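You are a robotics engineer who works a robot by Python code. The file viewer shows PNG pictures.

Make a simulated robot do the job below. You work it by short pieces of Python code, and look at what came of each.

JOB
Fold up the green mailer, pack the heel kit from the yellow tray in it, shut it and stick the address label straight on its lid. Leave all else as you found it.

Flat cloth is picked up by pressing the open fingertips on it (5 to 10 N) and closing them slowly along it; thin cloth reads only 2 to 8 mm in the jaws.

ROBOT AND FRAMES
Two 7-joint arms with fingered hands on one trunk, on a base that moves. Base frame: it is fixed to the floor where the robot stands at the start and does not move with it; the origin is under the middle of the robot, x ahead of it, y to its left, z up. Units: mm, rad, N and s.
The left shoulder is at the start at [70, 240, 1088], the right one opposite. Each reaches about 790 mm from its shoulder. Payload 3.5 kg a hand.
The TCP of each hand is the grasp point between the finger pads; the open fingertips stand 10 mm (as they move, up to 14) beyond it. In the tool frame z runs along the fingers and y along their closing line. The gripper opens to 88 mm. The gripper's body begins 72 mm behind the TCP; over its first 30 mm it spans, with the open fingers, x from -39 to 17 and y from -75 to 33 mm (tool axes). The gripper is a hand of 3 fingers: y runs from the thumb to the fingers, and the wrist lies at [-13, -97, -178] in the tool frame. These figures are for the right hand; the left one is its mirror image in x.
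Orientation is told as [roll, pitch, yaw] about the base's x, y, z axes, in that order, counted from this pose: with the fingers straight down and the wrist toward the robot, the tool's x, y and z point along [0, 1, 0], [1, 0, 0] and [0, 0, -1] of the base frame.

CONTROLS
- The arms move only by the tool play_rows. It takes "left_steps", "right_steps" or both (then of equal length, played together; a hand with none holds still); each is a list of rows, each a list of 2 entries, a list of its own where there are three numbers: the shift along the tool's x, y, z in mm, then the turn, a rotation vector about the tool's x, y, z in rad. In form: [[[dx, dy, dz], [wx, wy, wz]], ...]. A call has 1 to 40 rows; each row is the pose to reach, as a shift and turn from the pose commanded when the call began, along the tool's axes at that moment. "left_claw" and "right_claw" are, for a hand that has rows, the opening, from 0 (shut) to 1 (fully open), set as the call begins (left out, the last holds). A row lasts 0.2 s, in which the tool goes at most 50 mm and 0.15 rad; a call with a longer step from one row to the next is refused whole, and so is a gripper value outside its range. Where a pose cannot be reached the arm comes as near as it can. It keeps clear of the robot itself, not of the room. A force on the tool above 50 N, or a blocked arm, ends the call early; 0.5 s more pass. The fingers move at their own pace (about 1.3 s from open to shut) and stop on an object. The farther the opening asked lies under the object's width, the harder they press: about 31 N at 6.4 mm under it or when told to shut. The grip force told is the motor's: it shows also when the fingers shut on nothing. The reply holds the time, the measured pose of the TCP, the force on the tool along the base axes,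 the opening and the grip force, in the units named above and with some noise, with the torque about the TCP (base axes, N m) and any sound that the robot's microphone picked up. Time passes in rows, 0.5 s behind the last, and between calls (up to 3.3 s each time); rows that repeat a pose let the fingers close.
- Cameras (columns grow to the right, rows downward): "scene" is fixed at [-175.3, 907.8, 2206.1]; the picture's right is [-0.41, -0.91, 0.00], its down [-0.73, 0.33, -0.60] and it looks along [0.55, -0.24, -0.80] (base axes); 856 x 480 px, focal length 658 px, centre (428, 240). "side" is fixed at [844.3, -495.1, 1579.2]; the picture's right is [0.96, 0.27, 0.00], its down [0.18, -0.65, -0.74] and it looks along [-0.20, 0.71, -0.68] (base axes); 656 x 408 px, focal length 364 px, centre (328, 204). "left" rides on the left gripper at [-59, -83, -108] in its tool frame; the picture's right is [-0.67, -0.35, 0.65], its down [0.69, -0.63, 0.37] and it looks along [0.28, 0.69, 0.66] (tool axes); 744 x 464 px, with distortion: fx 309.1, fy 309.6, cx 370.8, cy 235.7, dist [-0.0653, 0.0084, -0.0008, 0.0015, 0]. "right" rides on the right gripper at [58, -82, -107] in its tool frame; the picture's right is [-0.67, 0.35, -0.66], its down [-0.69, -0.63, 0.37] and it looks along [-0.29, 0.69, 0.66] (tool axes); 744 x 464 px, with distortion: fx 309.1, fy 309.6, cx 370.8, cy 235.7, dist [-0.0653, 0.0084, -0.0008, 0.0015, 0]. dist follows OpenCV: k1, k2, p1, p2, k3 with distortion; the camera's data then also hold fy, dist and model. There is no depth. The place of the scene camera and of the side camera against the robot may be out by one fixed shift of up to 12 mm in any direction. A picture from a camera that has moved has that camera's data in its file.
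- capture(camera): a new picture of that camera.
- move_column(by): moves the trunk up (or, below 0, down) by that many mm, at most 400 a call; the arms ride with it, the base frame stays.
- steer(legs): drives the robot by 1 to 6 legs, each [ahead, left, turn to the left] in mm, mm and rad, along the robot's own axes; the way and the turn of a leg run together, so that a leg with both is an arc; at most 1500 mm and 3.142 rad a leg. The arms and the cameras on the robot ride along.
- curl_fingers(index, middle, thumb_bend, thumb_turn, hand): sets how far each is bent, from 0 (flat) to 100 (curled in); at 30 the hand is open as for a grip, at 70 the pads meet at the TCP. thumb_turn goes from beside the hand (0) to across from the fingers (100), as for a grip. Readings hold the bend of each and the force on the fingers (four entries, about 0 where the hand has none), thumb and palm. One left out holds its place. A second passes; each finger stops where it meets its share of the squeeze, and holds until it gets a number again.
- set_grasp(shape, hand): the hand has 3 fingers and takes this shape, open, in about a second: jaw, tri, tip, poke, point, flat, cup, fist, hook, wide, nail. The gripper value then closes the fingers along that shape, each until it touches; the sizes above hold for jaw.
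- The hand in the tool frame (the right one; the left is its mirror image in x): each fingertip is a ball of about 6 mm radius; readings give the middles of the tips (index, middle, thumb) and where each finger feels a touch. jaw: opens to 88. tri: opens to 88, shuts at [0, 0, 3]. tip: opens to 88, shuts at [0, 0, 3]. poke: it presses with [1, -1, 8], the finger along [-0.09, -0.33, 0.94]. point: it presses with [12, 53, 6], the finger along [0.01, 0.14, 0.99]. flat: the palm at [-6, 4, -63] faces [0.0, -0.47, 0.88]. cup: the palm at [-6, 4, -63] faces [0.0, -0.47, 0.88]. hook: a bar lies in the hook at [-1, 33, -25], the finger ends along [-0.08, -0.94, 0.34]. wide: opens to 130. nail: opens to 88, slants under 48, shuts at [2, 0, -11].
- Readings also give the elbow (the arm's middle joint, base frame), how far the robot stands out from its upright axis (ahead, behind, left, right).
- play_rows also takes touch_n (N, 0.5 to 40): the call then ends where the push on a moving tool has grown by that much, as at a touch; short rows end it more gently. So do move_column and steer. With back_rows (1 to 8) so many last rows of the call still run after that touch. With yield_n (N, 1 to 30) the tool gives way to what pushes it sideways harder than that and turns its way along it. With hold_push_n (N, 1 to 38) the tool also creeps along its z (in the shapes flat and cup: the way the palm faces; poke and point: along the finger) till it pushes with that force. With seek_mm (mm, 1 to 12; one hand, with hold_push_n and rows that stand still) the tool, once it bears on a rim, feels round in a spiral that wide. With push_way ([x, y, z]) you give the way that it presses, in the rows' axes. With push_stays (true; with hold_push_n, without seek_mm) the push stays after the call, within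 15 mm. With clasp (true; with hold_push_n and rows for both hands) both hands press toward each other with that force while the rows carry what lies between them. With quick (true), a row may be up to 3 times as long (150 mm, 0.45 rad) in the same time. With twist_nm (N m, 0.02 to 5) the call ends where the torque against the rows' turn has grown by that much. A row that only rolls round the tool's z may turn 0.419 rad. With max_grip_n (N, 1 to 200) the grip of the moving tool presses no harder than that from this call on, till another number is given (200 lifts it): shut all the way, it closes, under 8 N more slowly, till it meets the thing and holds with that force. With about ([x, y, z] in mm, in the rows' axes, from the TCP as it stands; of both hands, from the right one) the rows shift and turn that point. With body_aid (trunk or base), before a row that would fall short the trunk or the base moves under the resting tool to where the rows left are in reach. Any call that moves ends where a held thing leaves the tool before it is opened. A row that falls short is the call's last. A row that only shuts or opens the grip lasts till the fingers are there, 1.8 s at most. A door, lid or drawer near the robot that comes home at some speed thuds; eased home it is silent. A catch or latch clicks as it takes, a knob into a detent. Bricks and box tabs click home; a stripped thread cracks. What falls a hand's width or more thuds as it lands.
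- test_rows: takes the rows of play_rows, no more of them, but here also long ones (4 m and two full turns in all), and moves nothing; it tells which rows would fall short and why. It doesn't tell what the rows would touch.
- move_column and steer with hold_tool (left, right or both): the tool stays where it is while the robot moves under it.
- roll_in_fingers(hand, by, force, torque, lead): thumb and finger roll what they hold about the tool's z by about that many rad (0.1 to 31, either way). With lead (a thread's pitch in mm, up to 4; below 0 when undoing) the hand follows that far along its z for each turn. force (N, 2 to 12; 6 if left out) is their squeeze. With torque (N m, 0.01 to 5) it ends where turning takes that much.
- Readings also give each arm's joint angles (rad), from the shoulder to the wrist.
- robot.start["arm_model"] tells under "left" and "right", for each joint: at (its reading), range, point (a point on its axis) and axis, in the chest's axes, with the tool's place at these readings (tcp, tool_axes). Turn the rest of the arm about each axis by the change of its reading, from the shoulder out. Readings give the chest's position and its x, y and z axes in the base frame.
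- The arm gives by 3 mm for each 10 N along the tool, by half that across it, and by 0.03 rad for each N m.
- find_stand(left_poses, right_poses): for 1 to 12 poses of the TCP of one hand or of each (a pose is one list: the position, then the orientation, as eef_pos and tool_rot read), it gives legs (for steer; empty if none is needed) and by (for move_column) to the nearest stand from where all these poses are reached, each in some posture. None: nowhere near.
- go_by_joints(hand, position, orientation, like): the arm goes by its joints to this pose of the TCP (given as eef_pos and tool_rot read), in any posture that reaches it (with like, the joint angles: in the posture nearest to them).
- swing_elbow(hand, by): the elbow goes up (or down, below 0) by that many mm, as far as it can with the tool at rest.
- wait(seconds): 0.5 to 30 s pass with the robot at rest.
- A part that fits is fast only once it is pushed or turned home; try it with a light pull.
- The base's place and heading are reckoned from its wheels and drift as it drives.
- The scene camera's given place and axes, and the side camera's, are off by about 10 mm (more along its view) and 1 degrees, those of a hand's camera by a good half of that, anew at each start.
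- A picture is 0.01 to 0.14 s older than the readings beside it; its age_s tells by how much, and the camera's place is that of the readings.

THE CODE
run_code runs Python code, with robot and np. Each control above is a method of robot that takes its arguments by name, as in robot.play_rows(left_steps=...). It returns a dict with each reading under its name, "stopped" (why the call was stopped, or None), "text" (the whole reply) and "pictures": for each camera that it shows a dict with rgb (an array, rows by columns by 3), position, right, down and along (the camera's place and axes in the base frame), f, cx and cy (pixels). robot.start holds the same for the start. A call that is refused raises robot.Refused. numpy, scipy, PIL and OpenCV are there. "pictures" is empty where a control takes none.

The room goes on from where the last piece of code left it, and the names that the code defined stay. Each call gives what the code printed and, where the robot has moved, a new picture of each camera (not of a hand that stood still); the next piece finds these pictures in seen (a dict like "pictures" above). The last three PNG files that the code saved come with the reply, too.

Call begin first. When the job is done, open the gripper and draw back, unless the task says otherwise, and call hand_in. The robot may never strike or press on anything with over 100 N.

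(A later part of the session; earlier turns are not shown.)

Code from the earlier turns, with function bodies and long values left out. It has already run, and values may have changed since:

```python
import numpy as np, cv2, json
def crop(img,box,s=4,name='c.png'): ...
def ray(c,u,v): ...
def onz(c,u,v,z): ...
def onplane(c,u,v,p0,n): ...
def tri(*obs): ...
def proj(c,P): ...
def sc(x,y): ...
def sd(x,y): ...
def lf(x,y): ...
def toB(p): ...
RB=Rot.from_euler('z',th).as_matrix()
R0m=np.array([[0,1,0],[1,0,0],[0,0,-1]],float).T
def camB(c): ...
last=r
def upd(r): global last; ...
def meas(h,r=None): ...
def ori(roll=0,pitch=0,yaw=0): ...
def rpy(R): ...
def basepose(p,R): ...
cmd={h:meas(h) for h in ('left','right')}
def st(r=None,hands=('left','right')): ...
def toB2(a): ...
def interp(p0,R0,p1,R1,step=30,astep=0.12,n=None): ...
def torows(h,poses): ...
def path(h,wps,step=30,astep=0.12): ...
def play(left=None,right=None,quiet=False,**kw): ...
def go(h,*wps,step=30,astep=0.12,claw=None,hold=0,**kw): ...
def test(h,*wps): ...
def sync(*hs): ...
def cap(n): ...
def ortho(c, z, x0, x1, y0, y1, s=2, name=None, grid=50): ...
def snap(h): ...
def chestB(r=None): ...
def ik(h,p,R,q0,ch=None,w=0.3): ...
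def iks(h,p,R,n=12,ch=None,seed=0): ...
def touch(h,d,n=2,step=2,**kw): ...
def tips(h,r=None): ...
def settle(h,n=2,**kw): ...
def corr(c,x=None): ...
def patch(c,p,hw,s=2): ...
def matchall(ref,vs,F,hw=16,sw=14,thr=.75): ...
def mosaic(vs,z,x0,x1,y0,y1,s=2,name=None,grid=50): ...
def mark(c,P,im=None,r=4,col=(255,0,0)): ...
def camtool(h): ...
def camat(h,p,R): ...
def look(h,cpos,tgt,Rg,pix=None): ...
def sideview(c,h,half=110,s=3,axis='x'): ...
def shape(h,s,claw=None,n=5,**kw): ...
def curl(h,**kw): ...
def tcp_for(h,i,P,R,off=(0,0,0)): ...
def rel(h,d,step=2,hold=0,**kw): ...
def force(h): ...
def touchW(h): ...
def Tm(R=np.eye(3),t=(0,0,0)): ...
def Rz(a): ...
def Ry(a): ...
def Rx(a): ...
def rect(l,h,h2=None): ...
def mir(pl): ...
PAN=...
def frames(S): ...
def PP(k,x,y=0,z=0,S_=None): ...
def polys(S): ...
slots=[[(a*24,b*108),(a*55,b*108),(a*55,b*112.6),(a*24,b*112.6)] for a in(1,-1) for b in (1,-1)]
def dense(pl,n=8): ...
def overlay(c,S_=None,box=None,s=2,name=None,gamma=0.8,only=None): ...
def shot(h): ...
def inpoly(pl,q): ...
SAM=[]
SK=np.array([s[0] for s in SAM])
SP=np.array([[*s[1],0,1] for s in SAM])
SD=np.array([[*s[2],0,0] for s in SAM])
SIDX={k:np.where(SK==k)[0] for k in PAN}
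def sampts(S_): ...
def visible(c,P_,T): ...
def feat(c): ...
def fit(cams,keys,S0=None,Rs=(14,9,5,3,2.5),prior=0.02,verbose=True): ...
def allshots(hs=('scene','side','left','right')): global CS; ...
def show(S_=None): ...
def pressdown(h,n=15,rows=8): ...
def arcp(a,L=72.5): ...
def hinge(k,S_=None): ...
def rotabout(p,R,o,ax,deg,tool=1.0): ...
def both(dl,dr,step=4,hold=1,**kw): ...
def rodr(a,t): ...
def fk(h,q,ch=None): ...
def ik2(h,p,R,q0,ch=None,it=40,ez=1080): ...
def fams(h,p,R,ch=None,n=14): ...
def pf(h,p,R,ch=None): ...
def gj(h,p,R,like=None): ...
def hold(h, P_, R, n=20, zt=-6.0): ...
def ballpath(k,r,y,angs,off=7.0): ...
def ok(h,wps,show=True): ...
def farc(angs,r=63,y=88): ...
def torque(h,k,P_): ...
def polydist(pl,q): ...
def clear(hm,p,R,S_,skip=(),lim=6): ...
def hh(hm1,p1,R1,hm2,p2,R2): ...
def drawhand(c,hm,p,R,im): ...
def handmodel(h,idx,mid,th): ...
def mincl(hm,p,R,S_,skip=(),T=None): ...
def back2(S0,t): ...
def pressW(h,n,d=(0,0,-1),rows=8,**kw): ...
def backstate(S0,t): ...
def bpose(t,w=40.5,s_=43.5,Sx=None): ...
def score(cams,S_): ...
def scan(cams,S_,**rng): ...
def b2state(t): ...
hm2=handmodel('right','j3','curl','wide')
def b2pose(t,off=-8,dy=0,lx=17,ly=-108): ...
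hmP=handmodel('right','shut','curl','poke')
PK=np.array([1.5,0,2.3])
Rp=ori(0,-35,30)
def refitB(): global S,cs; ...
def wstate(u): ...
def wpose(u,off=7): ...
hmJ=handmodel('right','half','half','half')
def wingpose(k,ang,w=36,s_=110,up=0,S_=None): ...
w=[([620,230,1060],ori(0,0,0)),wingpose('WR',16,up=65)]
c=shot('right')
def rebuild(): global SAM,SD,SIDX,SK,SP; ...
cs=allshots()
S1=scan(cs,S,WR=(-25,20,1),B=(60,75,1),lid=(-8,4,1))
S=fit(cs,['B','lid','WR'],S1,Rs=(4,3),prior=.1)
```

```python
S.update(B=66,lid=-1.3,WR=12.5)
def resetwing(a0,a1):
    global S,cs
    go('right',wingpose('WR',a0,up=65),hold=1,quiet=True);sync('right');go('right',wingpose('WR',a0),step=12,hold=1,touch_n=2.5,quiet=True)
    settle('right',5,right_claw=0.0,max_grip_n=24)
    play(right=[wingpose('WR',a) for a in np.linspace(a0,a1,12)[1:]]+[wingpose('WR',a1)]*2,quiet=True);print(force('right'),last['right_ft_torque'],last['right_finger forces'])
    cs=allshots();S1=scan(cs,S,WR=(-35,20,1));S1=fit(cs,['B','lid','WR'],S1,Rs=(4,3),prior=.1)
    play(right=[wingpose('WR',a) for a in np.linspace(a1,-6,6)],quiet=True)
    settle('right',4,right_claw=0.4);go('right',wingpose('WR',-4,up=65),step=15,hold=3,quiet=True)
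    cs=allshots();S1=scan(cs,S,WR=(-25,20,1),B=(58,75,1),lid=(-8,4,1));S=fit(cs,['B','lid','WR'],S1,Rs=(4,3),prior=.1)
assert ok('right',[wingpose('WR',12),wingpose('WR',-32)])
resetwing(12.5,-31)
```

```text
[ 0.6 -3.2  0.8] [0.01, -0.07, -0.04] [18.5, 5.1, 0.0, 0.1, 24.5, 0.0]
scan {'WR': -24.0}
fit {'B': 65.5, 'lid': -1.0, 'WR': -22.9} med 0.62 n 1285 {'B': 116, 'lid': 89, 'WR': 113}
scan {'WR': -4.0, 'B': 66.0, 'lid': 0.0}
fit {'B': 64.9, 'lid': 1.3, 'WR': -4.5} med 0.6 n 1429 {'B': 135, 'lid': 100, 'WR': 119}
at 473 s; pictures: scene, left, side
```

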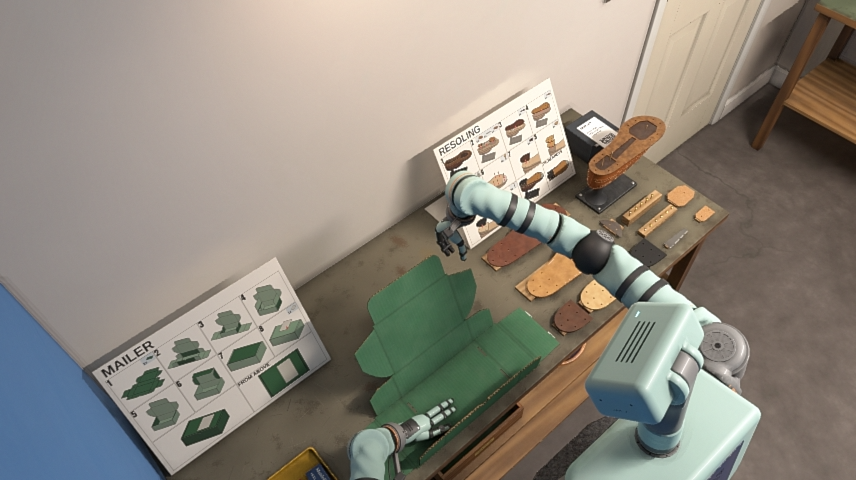

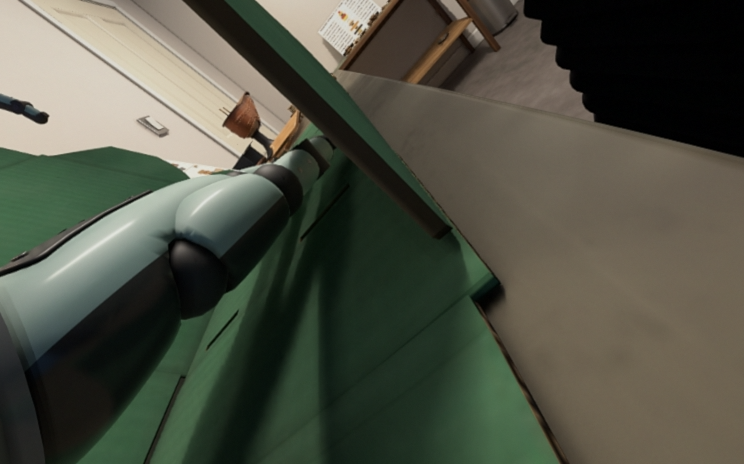

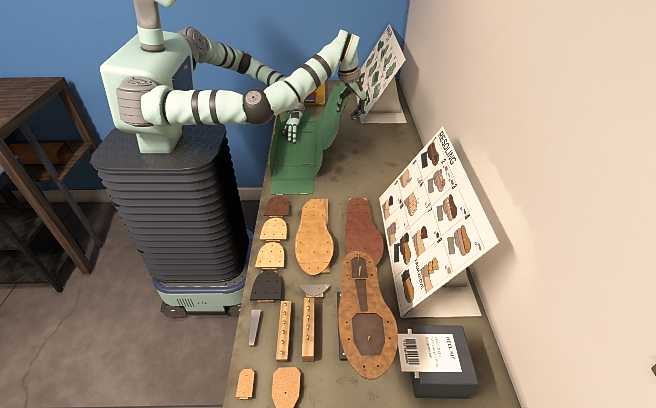

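```python
go('right',([720,220,1040],ori(0,10,0)),([640,200,980],ori(35,10,10)),hold=2,quiet=True)
shape('right','jaw',0.3);curl('right',middle=95,thumb_bend=8);curl('right',middle=95,thumb_bend=8);print(last['right_fingertips']);IT=np.array(last['right_fingertips'][0])
cs=allshots();S=fit(cs,['x','y','yaw','B','lid','WR'],S,Rs=(6,4,3),prior=.1)
def b2state(t): return dict(S,B=t,lid=-1+7*np.clip((t-48)/35,0,1))
def b2pose(t,off=-8,dy=0,lx=17,ly=-107):
    beta=np.interp(t,[45,70,90,110,130],[-28,-20,-12,0,10]);gam=np.interp(t,[45,70],[26,34]);R=Ry(-beta)@Rz(gam)@Rx(70)@R0m
    return PP('lid',lx,ly,off,b2state(t))+[0,dy,0]-R@IT,R
for t,off,dy in ((65,-20,-85),(65,-20,-45),(65,-20,0),(70,-8,0),(90,-8,0),(110,-8,0),(135,-8,0)):
    p,R=b2pose(t,off,dy);print(t,off,dy,p,clear(hm2,p,R,b2state(t),skip=('idxtip',)))
pre=[(b2pose(65,-20,-100)[0]+[-10,0,40],b2pose(65)[1]),b2pose(65,-20,-85),b2pose(65,-20,0)]
print(min(mincl(hm2,p,R,S) for p,R in path('right',pre)))
assert ok('right',pre+[b2pose(t) for t in range(65,136,10)])
go('right',pre[0],hold=1,quiet=True);sync('right');go('right',pre[1],step=15,hold=1,quiet=True);sync('right')
go('right',pre[2],step=8,hold=2,touch_n=2.5);assert not last['stopped']
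sync('right')
play(right=[b2pose(t) for t in list(np.arange(63,133,3.5))+[134.5]*3],quiet=True);print(force('right'),last['right_finger forces'],force('left'))
play(right=[b2pose(t) for t in list(np.arange(132,100,-3))+list(np.arange(100,82,-1.5))]+[b2pose(83)],quiet=True);upd(robot.wait(seconds=3))
cs=allshots();S1=scan(cs,dict(S,lid=0),B=(78,98,1),lid=(-8,8,1));S=fit(cs,['x','y','yaw','B','lid','WR'],S1,Rs=(6,4,3),prior=.1);show()
```

```text
[[5.4, 18.9, 4.5], [-8.2, -10.0, -40.7], [-5.7, -62.4, -3.3]]
fit {'x': 560.0, 'y': 452.6, 'yaw': -0.1, 'B': 67.0, 'lid': -1.6, 'WR': -0.8} med 0.53 n 1469 {'B': 118, 'lid': 97, 'WR': 122}
65 -20 -85 [677.  245.2 878.2] {}
65 -20 -45 [677.  285.2 878.2] {}
65 -20 0 [677.  330.2 878.2] {}
70 -8 0 [659.  329.9 886.1] {}
90 -8 0 [627.5 329.9 892.5] {}
110 -8 0 [596.4 330.  886.5] {}
135 -8 0 [562.5 330.  865.5] {}
14.16385576260856
t=489.2 stopped=None robotB [110.  397.7  -0.1] out [649.0, 249.0, 541.0, 366.0] trunk [-205.0, 250.0]
  right p [674.5 328.8 878.9] rpy [81.9 18.4 34.5] F [-1.2  0.6 -0.3] open 67.4 gf 0.1 ff [0.0, 0.0, 0.0, 0.0, 0.0, 0.0] elb [418.6  95.4 941.8]
  >> right joints allow a turn about the tool's z of: [1.222, -0.524]
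[ 2.7 -0.6  1.5] [2.3, 0.0, 0.0, 0.1, 0.0, 0.1] [-0.2  1.2 18.1]
scan {'B': 96.0, 'lid': -1.0}
fit {'x': 559.7, 'y': 452.3, 'yaw': 0.2, 'B': 93.9, 'lid': 2.4, 'WR': -0.2} med 0.63 n 1729 {'B': 164, 'lid': 198, 'WR': 134}
at 503 s; pictures: scene, right, side, a.png, b.png, c.png
```

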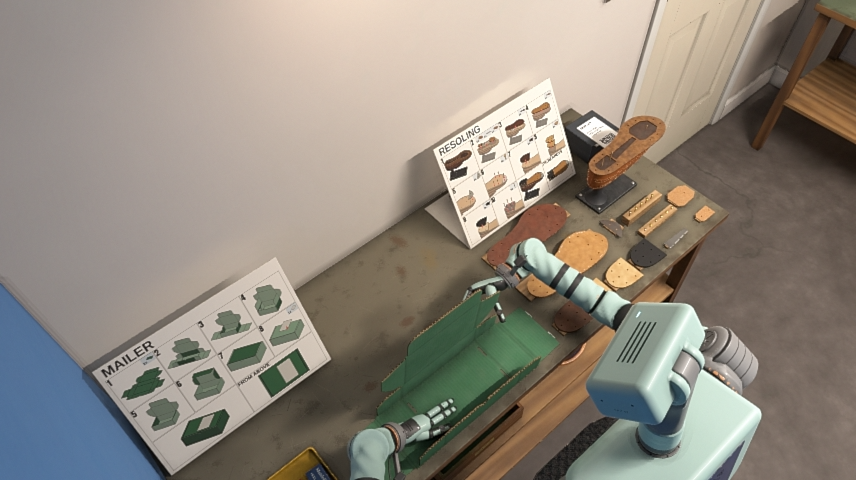

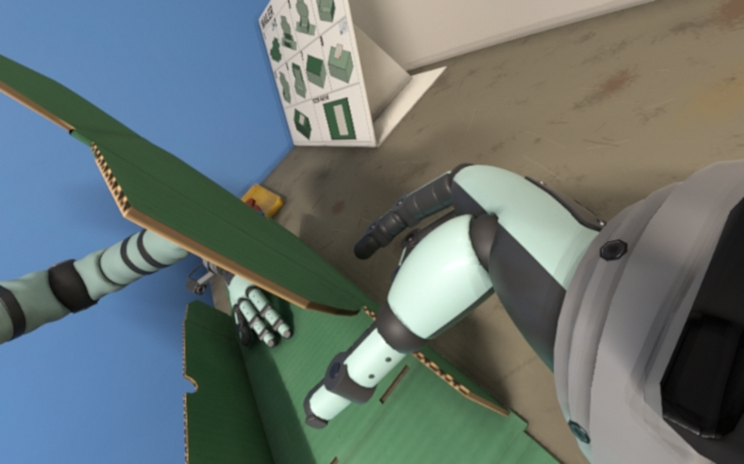

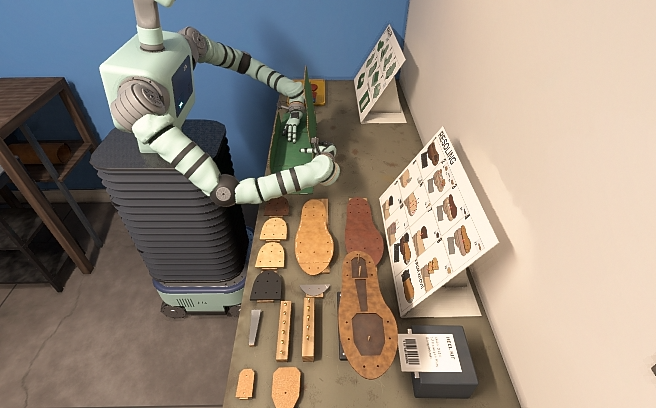

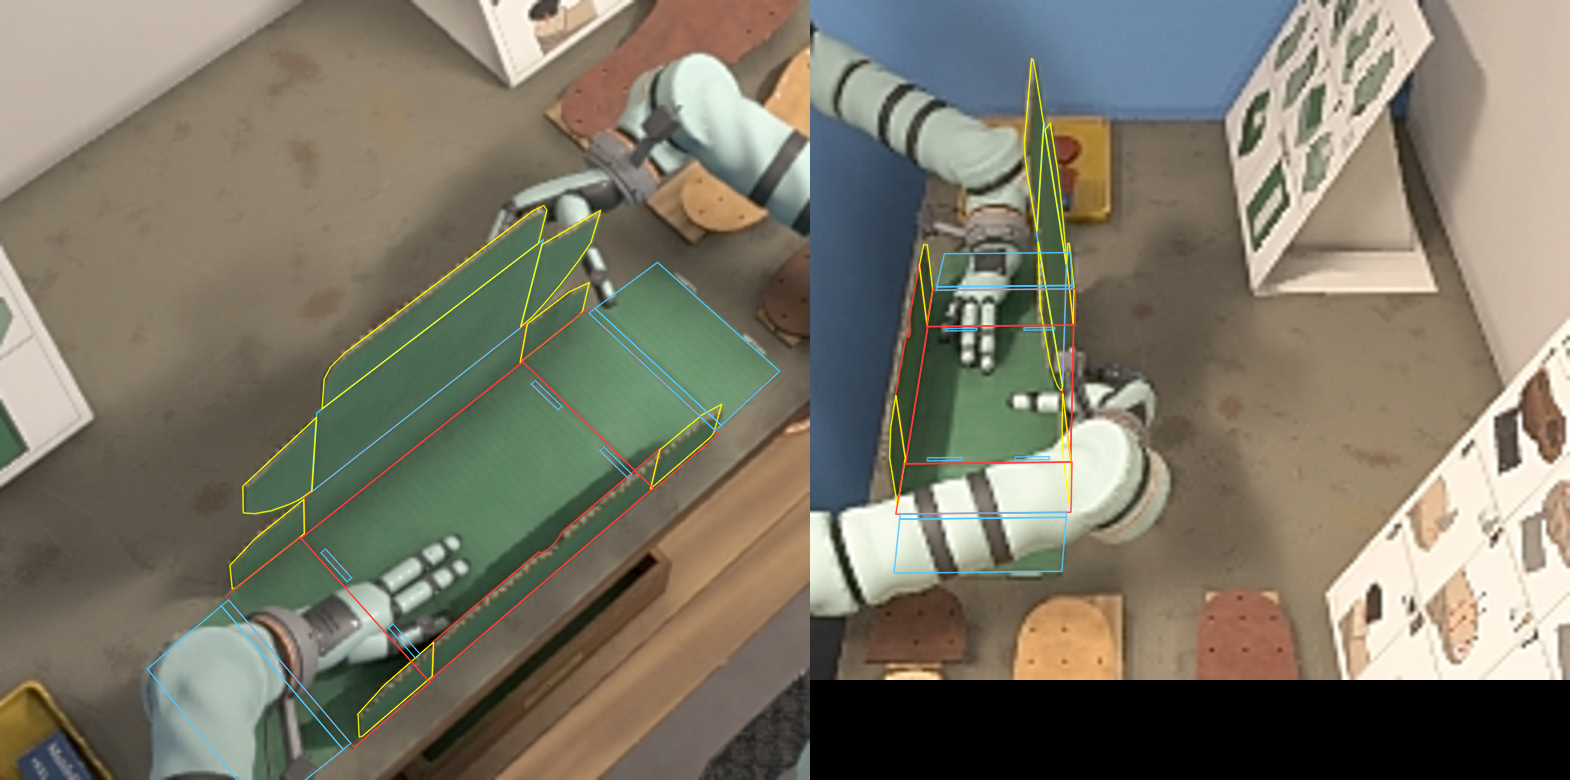

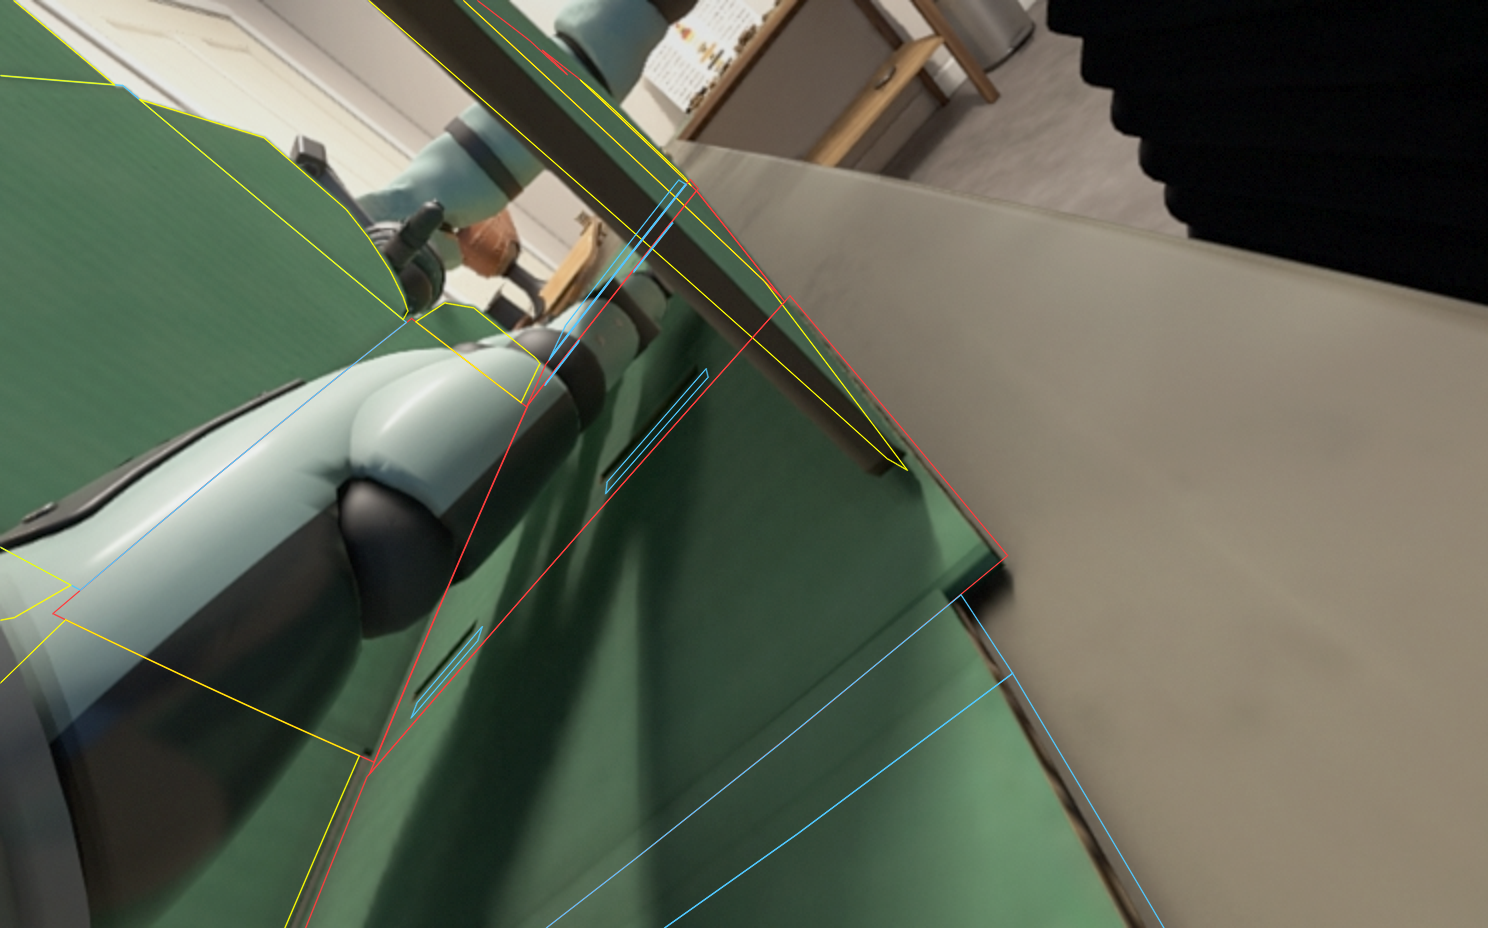

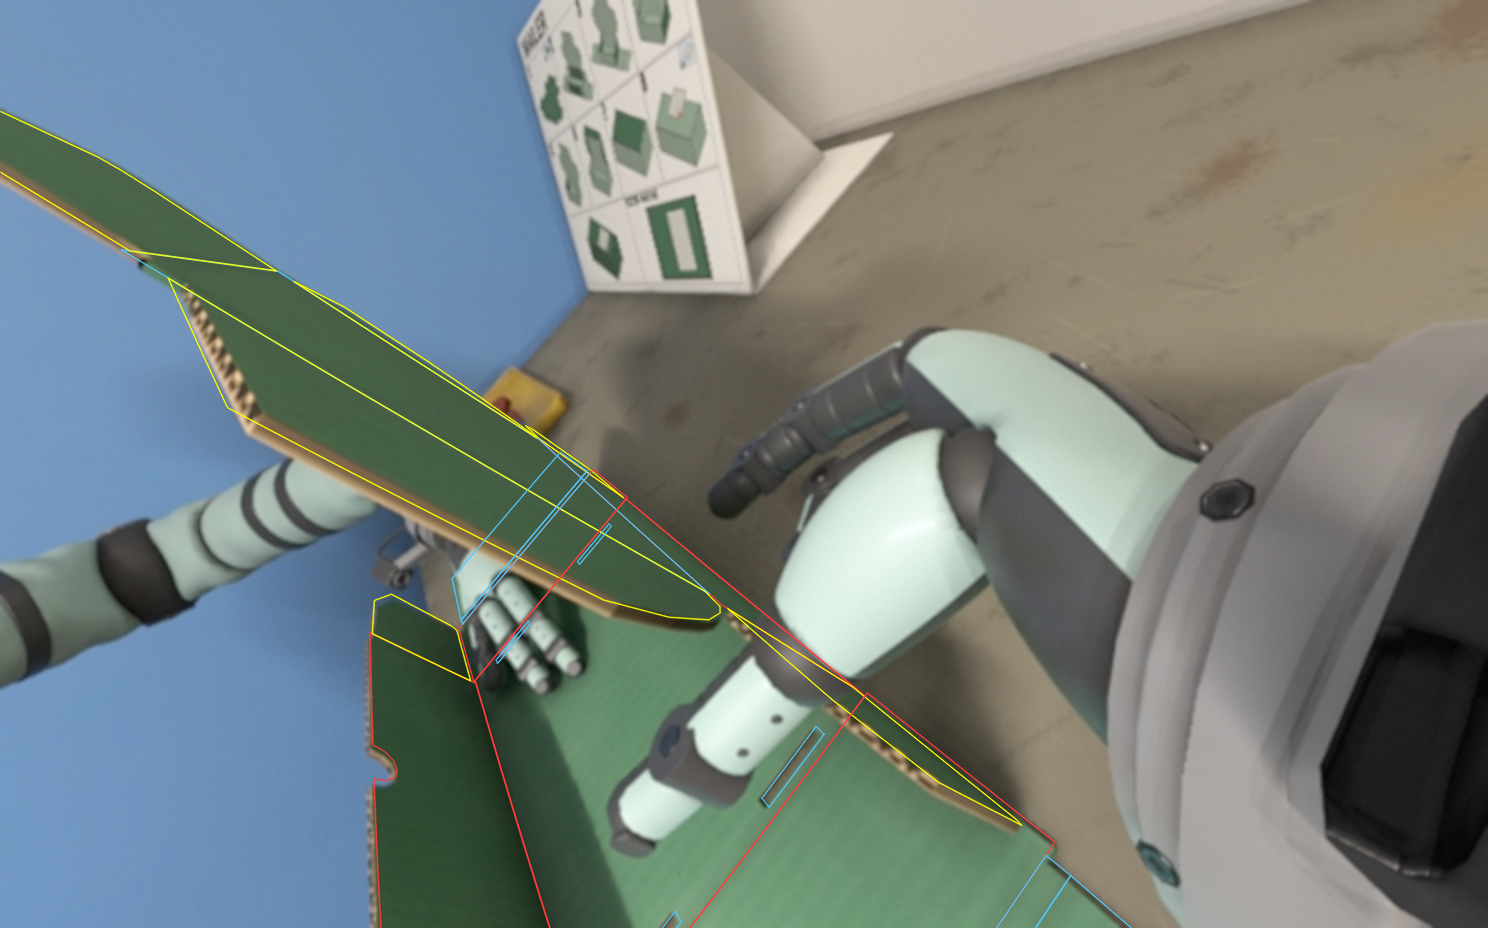

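```python
S.update(B=95.3,lid=0.8,WR=-1.5)
TT=np.array(last['right_fingertips'][2]);print(TT)
def npose(t,off=6.5,dy=0):
    Sx=dict(S,B=t,lid=S['lid']-2*np.clip((S['B']-t)/8,0,1));R=Ry(20)@Rz(0)@Rx(78)@R0m
    return PP('lid',40,-125,off,Sx)+[0,dy,0]-R@TT,R
for t,off,dy in ((95.3,20,-70),(95.3,20,0),(95.3,6.5,0),(78,6.5,0)):
    p,R=npose(t,off,dy);print(p,clear(hm2,p,R,dict(S,B=t),skip=('thtip',),lim=8))
p,R=cmd['right'];w=[(p+[0,-90,0],R),npose(95.3,20,-70),npose(95.3,20,0)]
print(min(mincl(hm2,p,R,S) for p,R in path('right',w,step=8)))
assert ok('right',w+[npose(76)])
go('right',*w,step=15,hold=1);sync('right')
def nudge(t):
    global S,cs
    play(right=[npose(a) for a in np.linspace(S['B']+2,t,10)]+[npose(t)]*2,quiet=True)
    cs=allshots(('scene','side','right'));S1=scan(cs,S,B=(70,98,1),lid=(-8,8,1));S1=fit(cs,['B','lid'],S1,Rs=(4,3),prior=.1)
    play(right=[npose(a) for a in np.linspace(t,S['B']+4,12)],quiet=True);upd(robot.wait(seconds=1))
    cs=allshots(('scene','side','right'));S1=scan(cs,S,B=(80,98,.5),lid=(-6,6,.5));S1=fit(cs,['B','lid'],S1,Rs=(3,2),prior=.1);print('total',S1['B']+S1['lid'])
    return S1
S1=nudge(80)
```

```text
[ -6.6 -62.   -5.3]
[663.5 264.1 896.9] {}
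[663.5 334.1 896.9] {'th/WR': -8.1, 'thm/WR': 0.7}
[677.  334.1 898.3] {'th/WR': -7.4}
[712.6 334.3 898.3] {'th/WR': -7.7}
-8.089276530850372
t=506.8 stopped=None robotB [110.  397.7  -0.1] out [597.0, 249.0, 540.0, 399.0] trunk [-205.0, 250.0]
  right p [663.6 334.8 897.8] rpy [78.4 19.7 -0. ] F [-0.5 -0.5  0.2] open 66.3 gf 1.2 ff [0.1, 0.0, 0.0, 0.0, 0.2, 0.0] elb [320.2  62.6 869.7]
  >> right joints allow a turn about the tool's z of: [1.92, -1.92]
scan {'B': 70.0, 'lid': 1.0}
fit {'B': 71.2, 'lid': -1.2} med 0.56 n 1188 {'B': 88, 'lid': 103}
scan {'B': 80.0, 'lid': -2.0}
fit {'B': 79.8, 'lid': -1.5} med 0.5 n 1266 {'B': 93, 'lid': 115}
total 78.323694057587
at 513 s; pictures: scene, right, side
```

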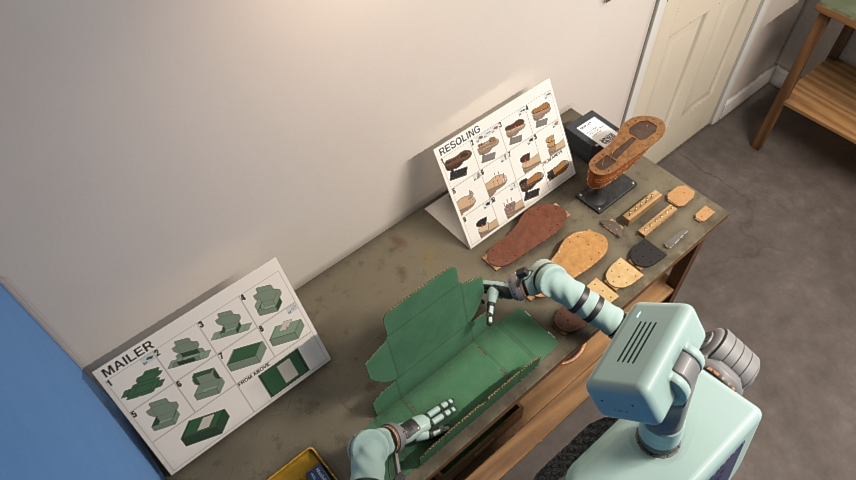

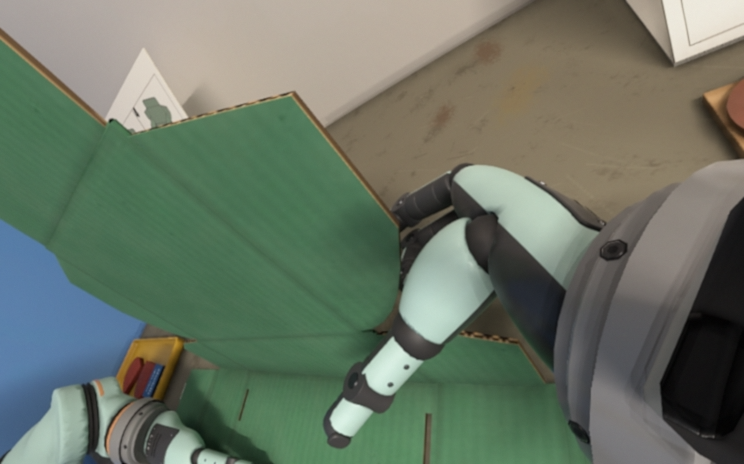

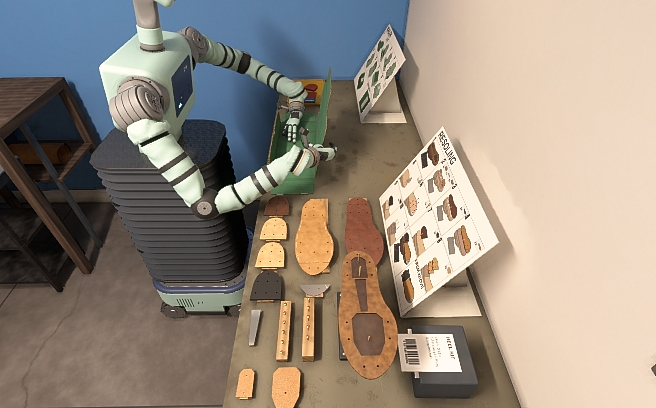

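```python
S=S1
def swing(h,by): r=upd(robot.swing_elbow(hand=h,by=by));print('elbow',RB.T@np.array(r[h+'_elbow']));return r
def safe(h,hm,wps,S_=None,lim=2.0,skip=(),step=8):
    m=min(mincl(hm,p,R,S_ or S,skip=skip) for p,R in path(h,wps,step=step,astep=.06));print('min clearance',round(m,1));assert m>lim
    assert ok(h,wps)
p,R=cmd['right'];go('right',(p+[-5,-75,10],R),step=15,quiet=True);swing('right',100)
curl('right',middle=95,thumb_bend=8)
cs=allshots();S=fit(cs,['x','y','yaw','B','lid','WR'],S,Rs=(6,4,3),prior=.1)
pre=[b2pose(79,-20,-85),b2pose(79,-20,0)]
safe('right',hm2,pre);go('right',pre[0],hold=1,quiet=True);sync('right');go('right',pre[1],step=10,hold=1,quiet=True);sync('right')
def overB(t1,t0=76):
    global S,cs
    play(right=[b2pose(t) for t in list(np.arange(t0,t1-1,3.5))+[t1]*3],quiet=True)
    cs=allshots(('scene','side','right'));fit(cs,['B','lid'],dict(S,B=t1-3,lid=2.5),Rs=(6,4,3),prior=.1)
    play(right=[b2pose(t) for t in list(np.arange(t1-2,100,-3))+list(np.arange(100,79,-1.5))]+[b2pose(79)],quiet=True);upd(robot.wait(seconds=1))
    cs=allshots(('scene','side','right'));S1=scan(cs,dict(S,lid=0),B=(78,98,.5),lid=(-6,6,.5));S=fit(cs,['B','lid'],S1,Rs=(3,2),prior=.1);print('total',S['B']+S['lid'])
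overB(128)
```

```text
elbow [331.2 -66.1 980.7]
fit {'x': 559.7, 'y': 452.9, 'yaw': 0.1, 'B': 79.7, 'lid': -1.8, 'WR': -3.4} med 0.56 n 1587 {'B': 137, 'lid': 127, 'WR': 123}
min clearance 10.4
fit {'B': 124.6, 'lid': 2.1} med 0.5 n 1416 {'B': 148, 'lid': 149}
scan {'B': 95.0, 'lid': 0.5}
fit {'B': 94.7, 'lid': 1.0} med 0.6 n 1323 {'B': 144, 'lid': 140}
total 95.69599397915295
at 532 s; pictures: scene, right, side
```

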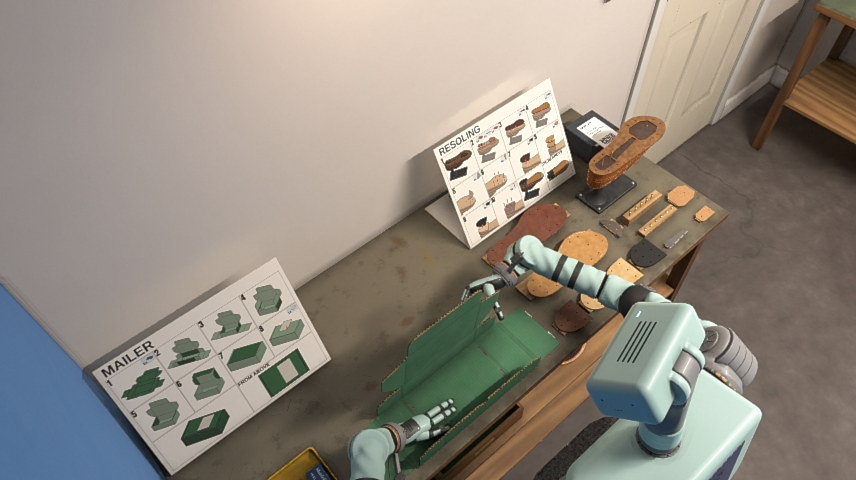

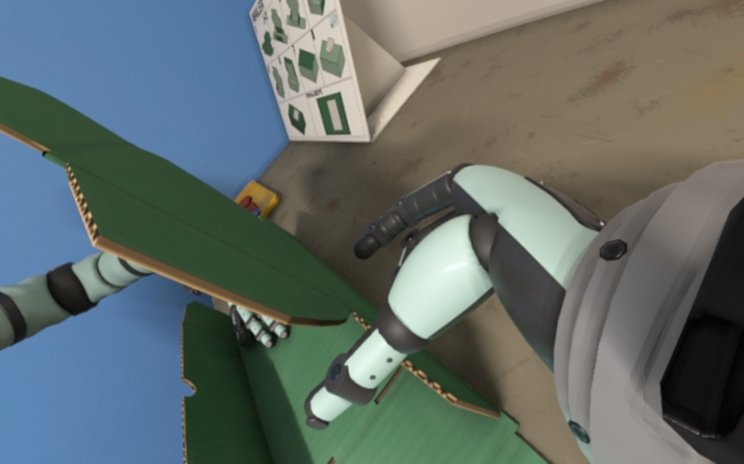

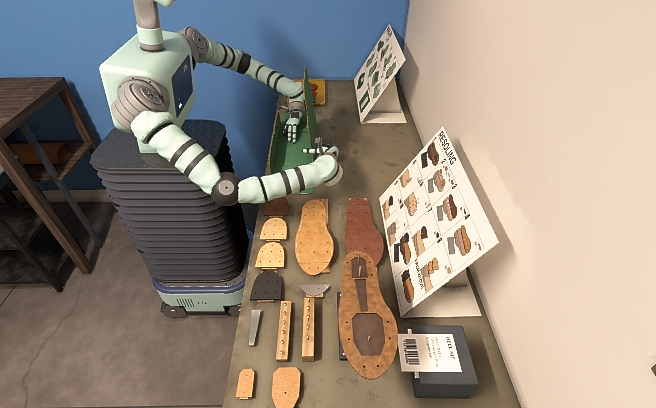

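```python
TT=np.array(last['right_fingertips'][2]);print(TT)
p,R=cmd['right'];w=[(p+[0,-90,0],R),npose(95,38,-70),npose(95,38,0)]
safe('right',hm2,w,lim=0);go('right',*w,step=15,hold=1,quiet=True);sync('right')
def nudge(t):
    global S,cs
    play(right=[npose(a) for a in np.linspace(110,t,14)]+[npose(t)]*2,quiet=True)
    cs=allshots(('scene','side','right'));S1=scan(cs,S,B=(70,98,1),lid=(-8,8,1));S1=fit(cs,['B','lid'],S1,Rs=(4,3),prior=.1)
    play(right=[npose(a) for a in np.linspace(t,110,14)],quiet=True);upd(robot.wait(seconds=1))
    cs=allshots(('scene','side','right'));S1=scan(cs,S,B=(80,98,.5),lid=(-6,6,.5));S1=fit(cs,['B','lid'],S1,Rs=(3,2),prior=.1);print('total',S1['B']+S1['lid'])
    return S1
S1=nudge(90)
```

```text
[ -7.4 -62.6  -5.2]
min clearance 1.0
scan {'B': 76.0, 'lid': 1.0}
fit {'B': 77.7, 'lid': -1.5} med 0.53 n 1252 {'B': 102, 'lid': 117}
scan {'B': 80.0, 'lid': 1.0}
fit {'B': 80.0, 'lid': 1.5} med 0.5 n 1294 {'B': 114, 'lid': 115}
total 81.46816640592192
at 543 s; pictures: scene, right, side
```

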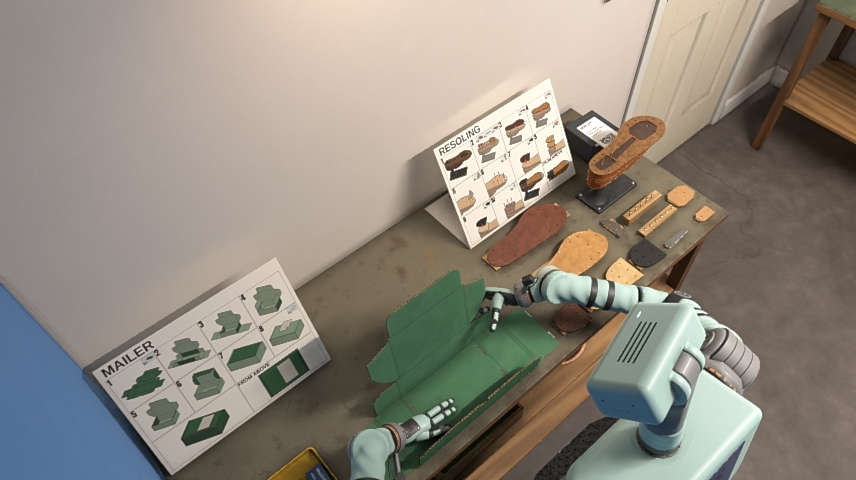

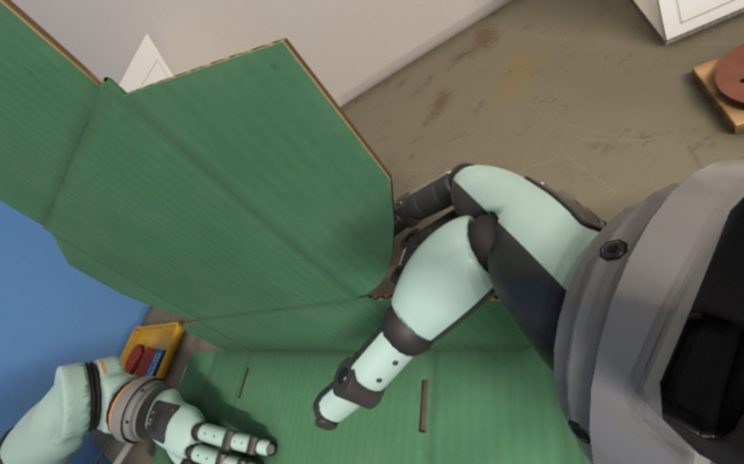

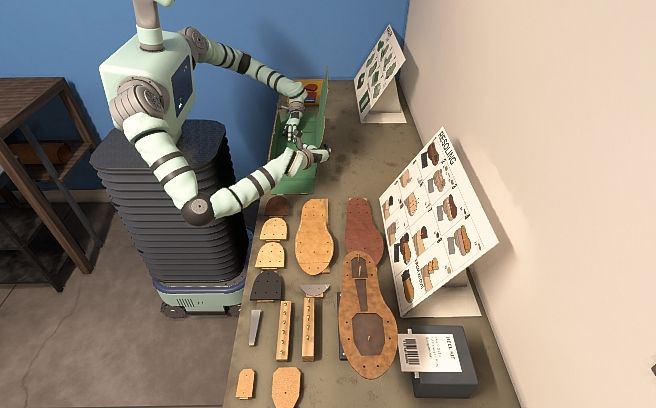

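```python
S=S1
p,R=cmd['right'];go('right',(p+[0,-75,5],R),step=15,quiet=True)
pre=[b2pose(79,-20,-85),b2pose(79,-20,0)]
safe('right',hm2,pre);go('right',pre[0],hold=1,quiet=True);sync('right');go('right',pre[1],step=10,hold=1,quiet=True);sync('right')
def measB():
    global cs
    cs=allshots(('scene','side','right'));S1=scan(cs,dict(S,lid=0),B=(78,98,.5),lid=(-4,4,.5));S1=fit(cs,['B','lid'],S1,Rs=(3,2),prior=.1,verbose=False);print('  B',round(S1['B'],1),'lid',round(S1['lid'],1));return S1
play(right=[b2pose(t) for t in np.arange(74,88.1,1.5)]+[b2pose(88)]*2,quiet=True);t=88
for i in range(4):
    S1=measB()
    if S1['B']+S1['lid']*.6>88.3: break
    t1=t+min(3,89.2-S1['B']-S1['lid']*.6);play(right=[b2pose(a) for a in np.linspace(t,t1,4)]+[b2pose(t1)],quiet=True);t=t1
play(right=[b2pose(a) for a in np.linspace(t,80,6)],quiet=True);S=measB()
```

```text
min clearance 12.1
scan {'B': 89.0, 'lid': 0.5}
  B 89.1 lid -0.1
scan {'B': 89.5, 'lid': 0.0}
  B 88.9 lid 0.5
at 554 s; pictures: scene, right, side
```

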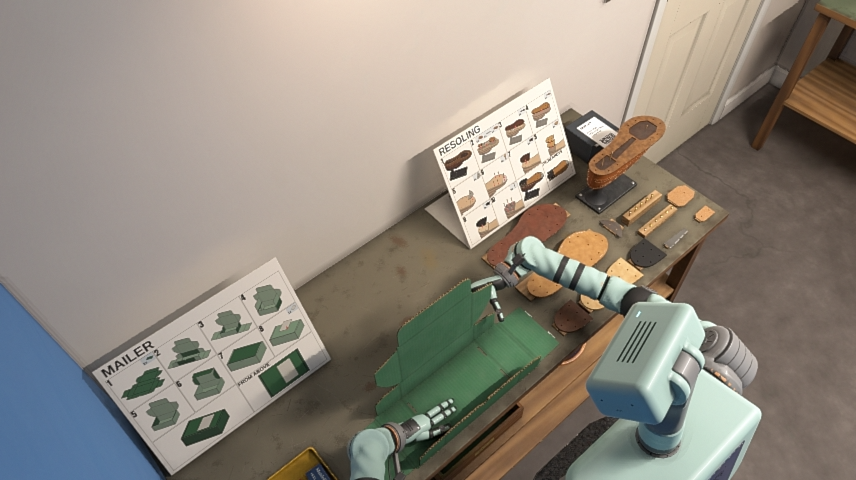

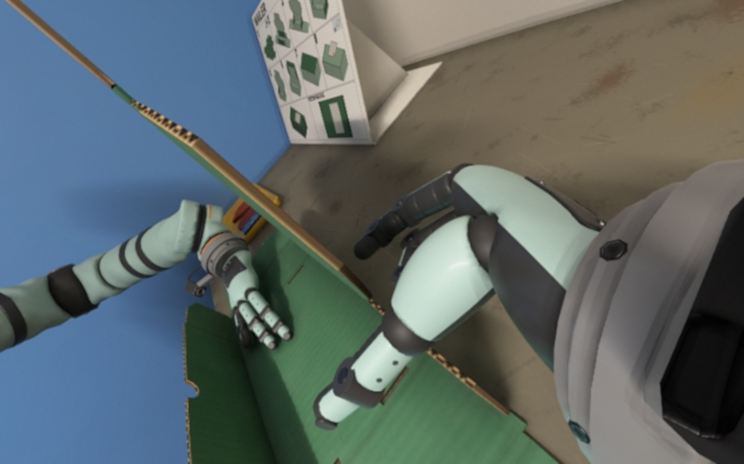

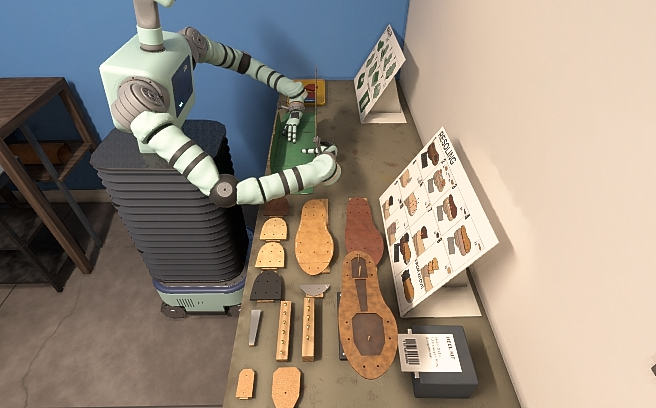

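```python
p,R=cmd['right'];w=[(p+[0,-100,0],R),([620,190,930],ori(0,-45,75))]
safe('right',hm2,w);go('right',*w,hold=1,quiet=True)
shape('right','point');settle('right',4);print(last['right_fingertips'])
PT=np.array([11.7,52.8,0.8]);hmPt=handmodel('right','point','curl','point')
def earpose(k,a,R,off=7.5,r=58,hgt=28,S_=None,tip=None):
    sg=1 if k in('FL','BR') else -1
    return PP(k,r,sg*hgt,-off,dict(S_ or S,**{k:a}))-R@(PT if tip is None else tip),R
for k in ('BR','FR'):
  for nm,hm,tip,pits in (('point',hmPt,PT,(0,-15,-30)),('poke',hmP,PK,(-45,-60))):
    for a in (0,60,122):
        best=[]
        for pit in pits:
          for yw in (45,60,75,90,105):
            R=ori(0,pit,yw);p,R=earpose(k,a,R,tip=tip);best.append((round(float(mincl(hm,p,R,dict(S,**{k:a}),skip=('idxtip',))),1),pit,yw))
        best.sort(key=lambda b:-b[0]);print(k,nm,a,best[:5])
```

```text
min clearance 12.1
[[11.7, 53.3, 0.8], [-7.7, -6.3, -47.5], [15.5, 25.8, -23.5]]
BR point 0 [(1.5, 0, 75), (1.2, -30, 105), (0.8, 0, 90), (0.8, -15, 90), (0.8, -30, 90)]
BR point 60 [(1.6, -30, 75), (1.6, -30, 90), (1.5, -30, 60), (1.3, -30, 45), (1.3, -30, 105)]
BR point 122 [(1.5, -30, 45), (1.1, -30, 60), (0.6, -30, 75), (0.0, -30, 90), (-0.6, -30, 105)]
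BR poke 0 [(-1.2, -45, 105), (-2.4, -45, 90), (-4.5, -45, 75), (-6.4, -45, 60), (-7.1, -45, 45)]
BR poke 60 [(-0.1, -45, 105), (-0.3, -45, 90), (-0.5, -45, 75), (-0.8, -45, 60), (-1.1, -45, 45)]
BR poke 122 [(-1.7, -45, 60), (-4.6, -45, 45), (-5.0, -45, 75), (-7.5, -45, 105), (-7.6, -60, 60)]
FR point 0 [(-0.8, -30, 45), (-1.5, -30, 60), (-2.1, -30, 75), (-2.9, -15, 75), (-3.0, -15, 45)]
FR point 60 [(1.3, -30, 45), (1.0, -30, 60), (0.5, -30, 75), (-0.1, -30, 90), (-0.7, -30, 105)]
FR point 122 [(1.9, -30, 75), (1.8, -30, 90), (1.7, -30, 60), (1.6, -30, 105), (1.5, -30, 45)]
FR poke 0 [(1.5, -60, 45), (-1.0, -60, 60), (-1.8, -45, 90), (-2.3, -45, 105), (-2.8, -60, 75)]
FR poke 60 [(3.0, -60, 45), (0.2, -45, 75), (0.1, -45, 60), (-0.0, -45, 45), (-0.9, -45, 90)]
FR poke 122 [(0.1, -45, 105), (-0.1, -45, 90), (-0.2, -60, 45), (-0.3, -45, 75), (-0.6, -45, 60)]
at 561 s; pictures: scene, right, left, side
```

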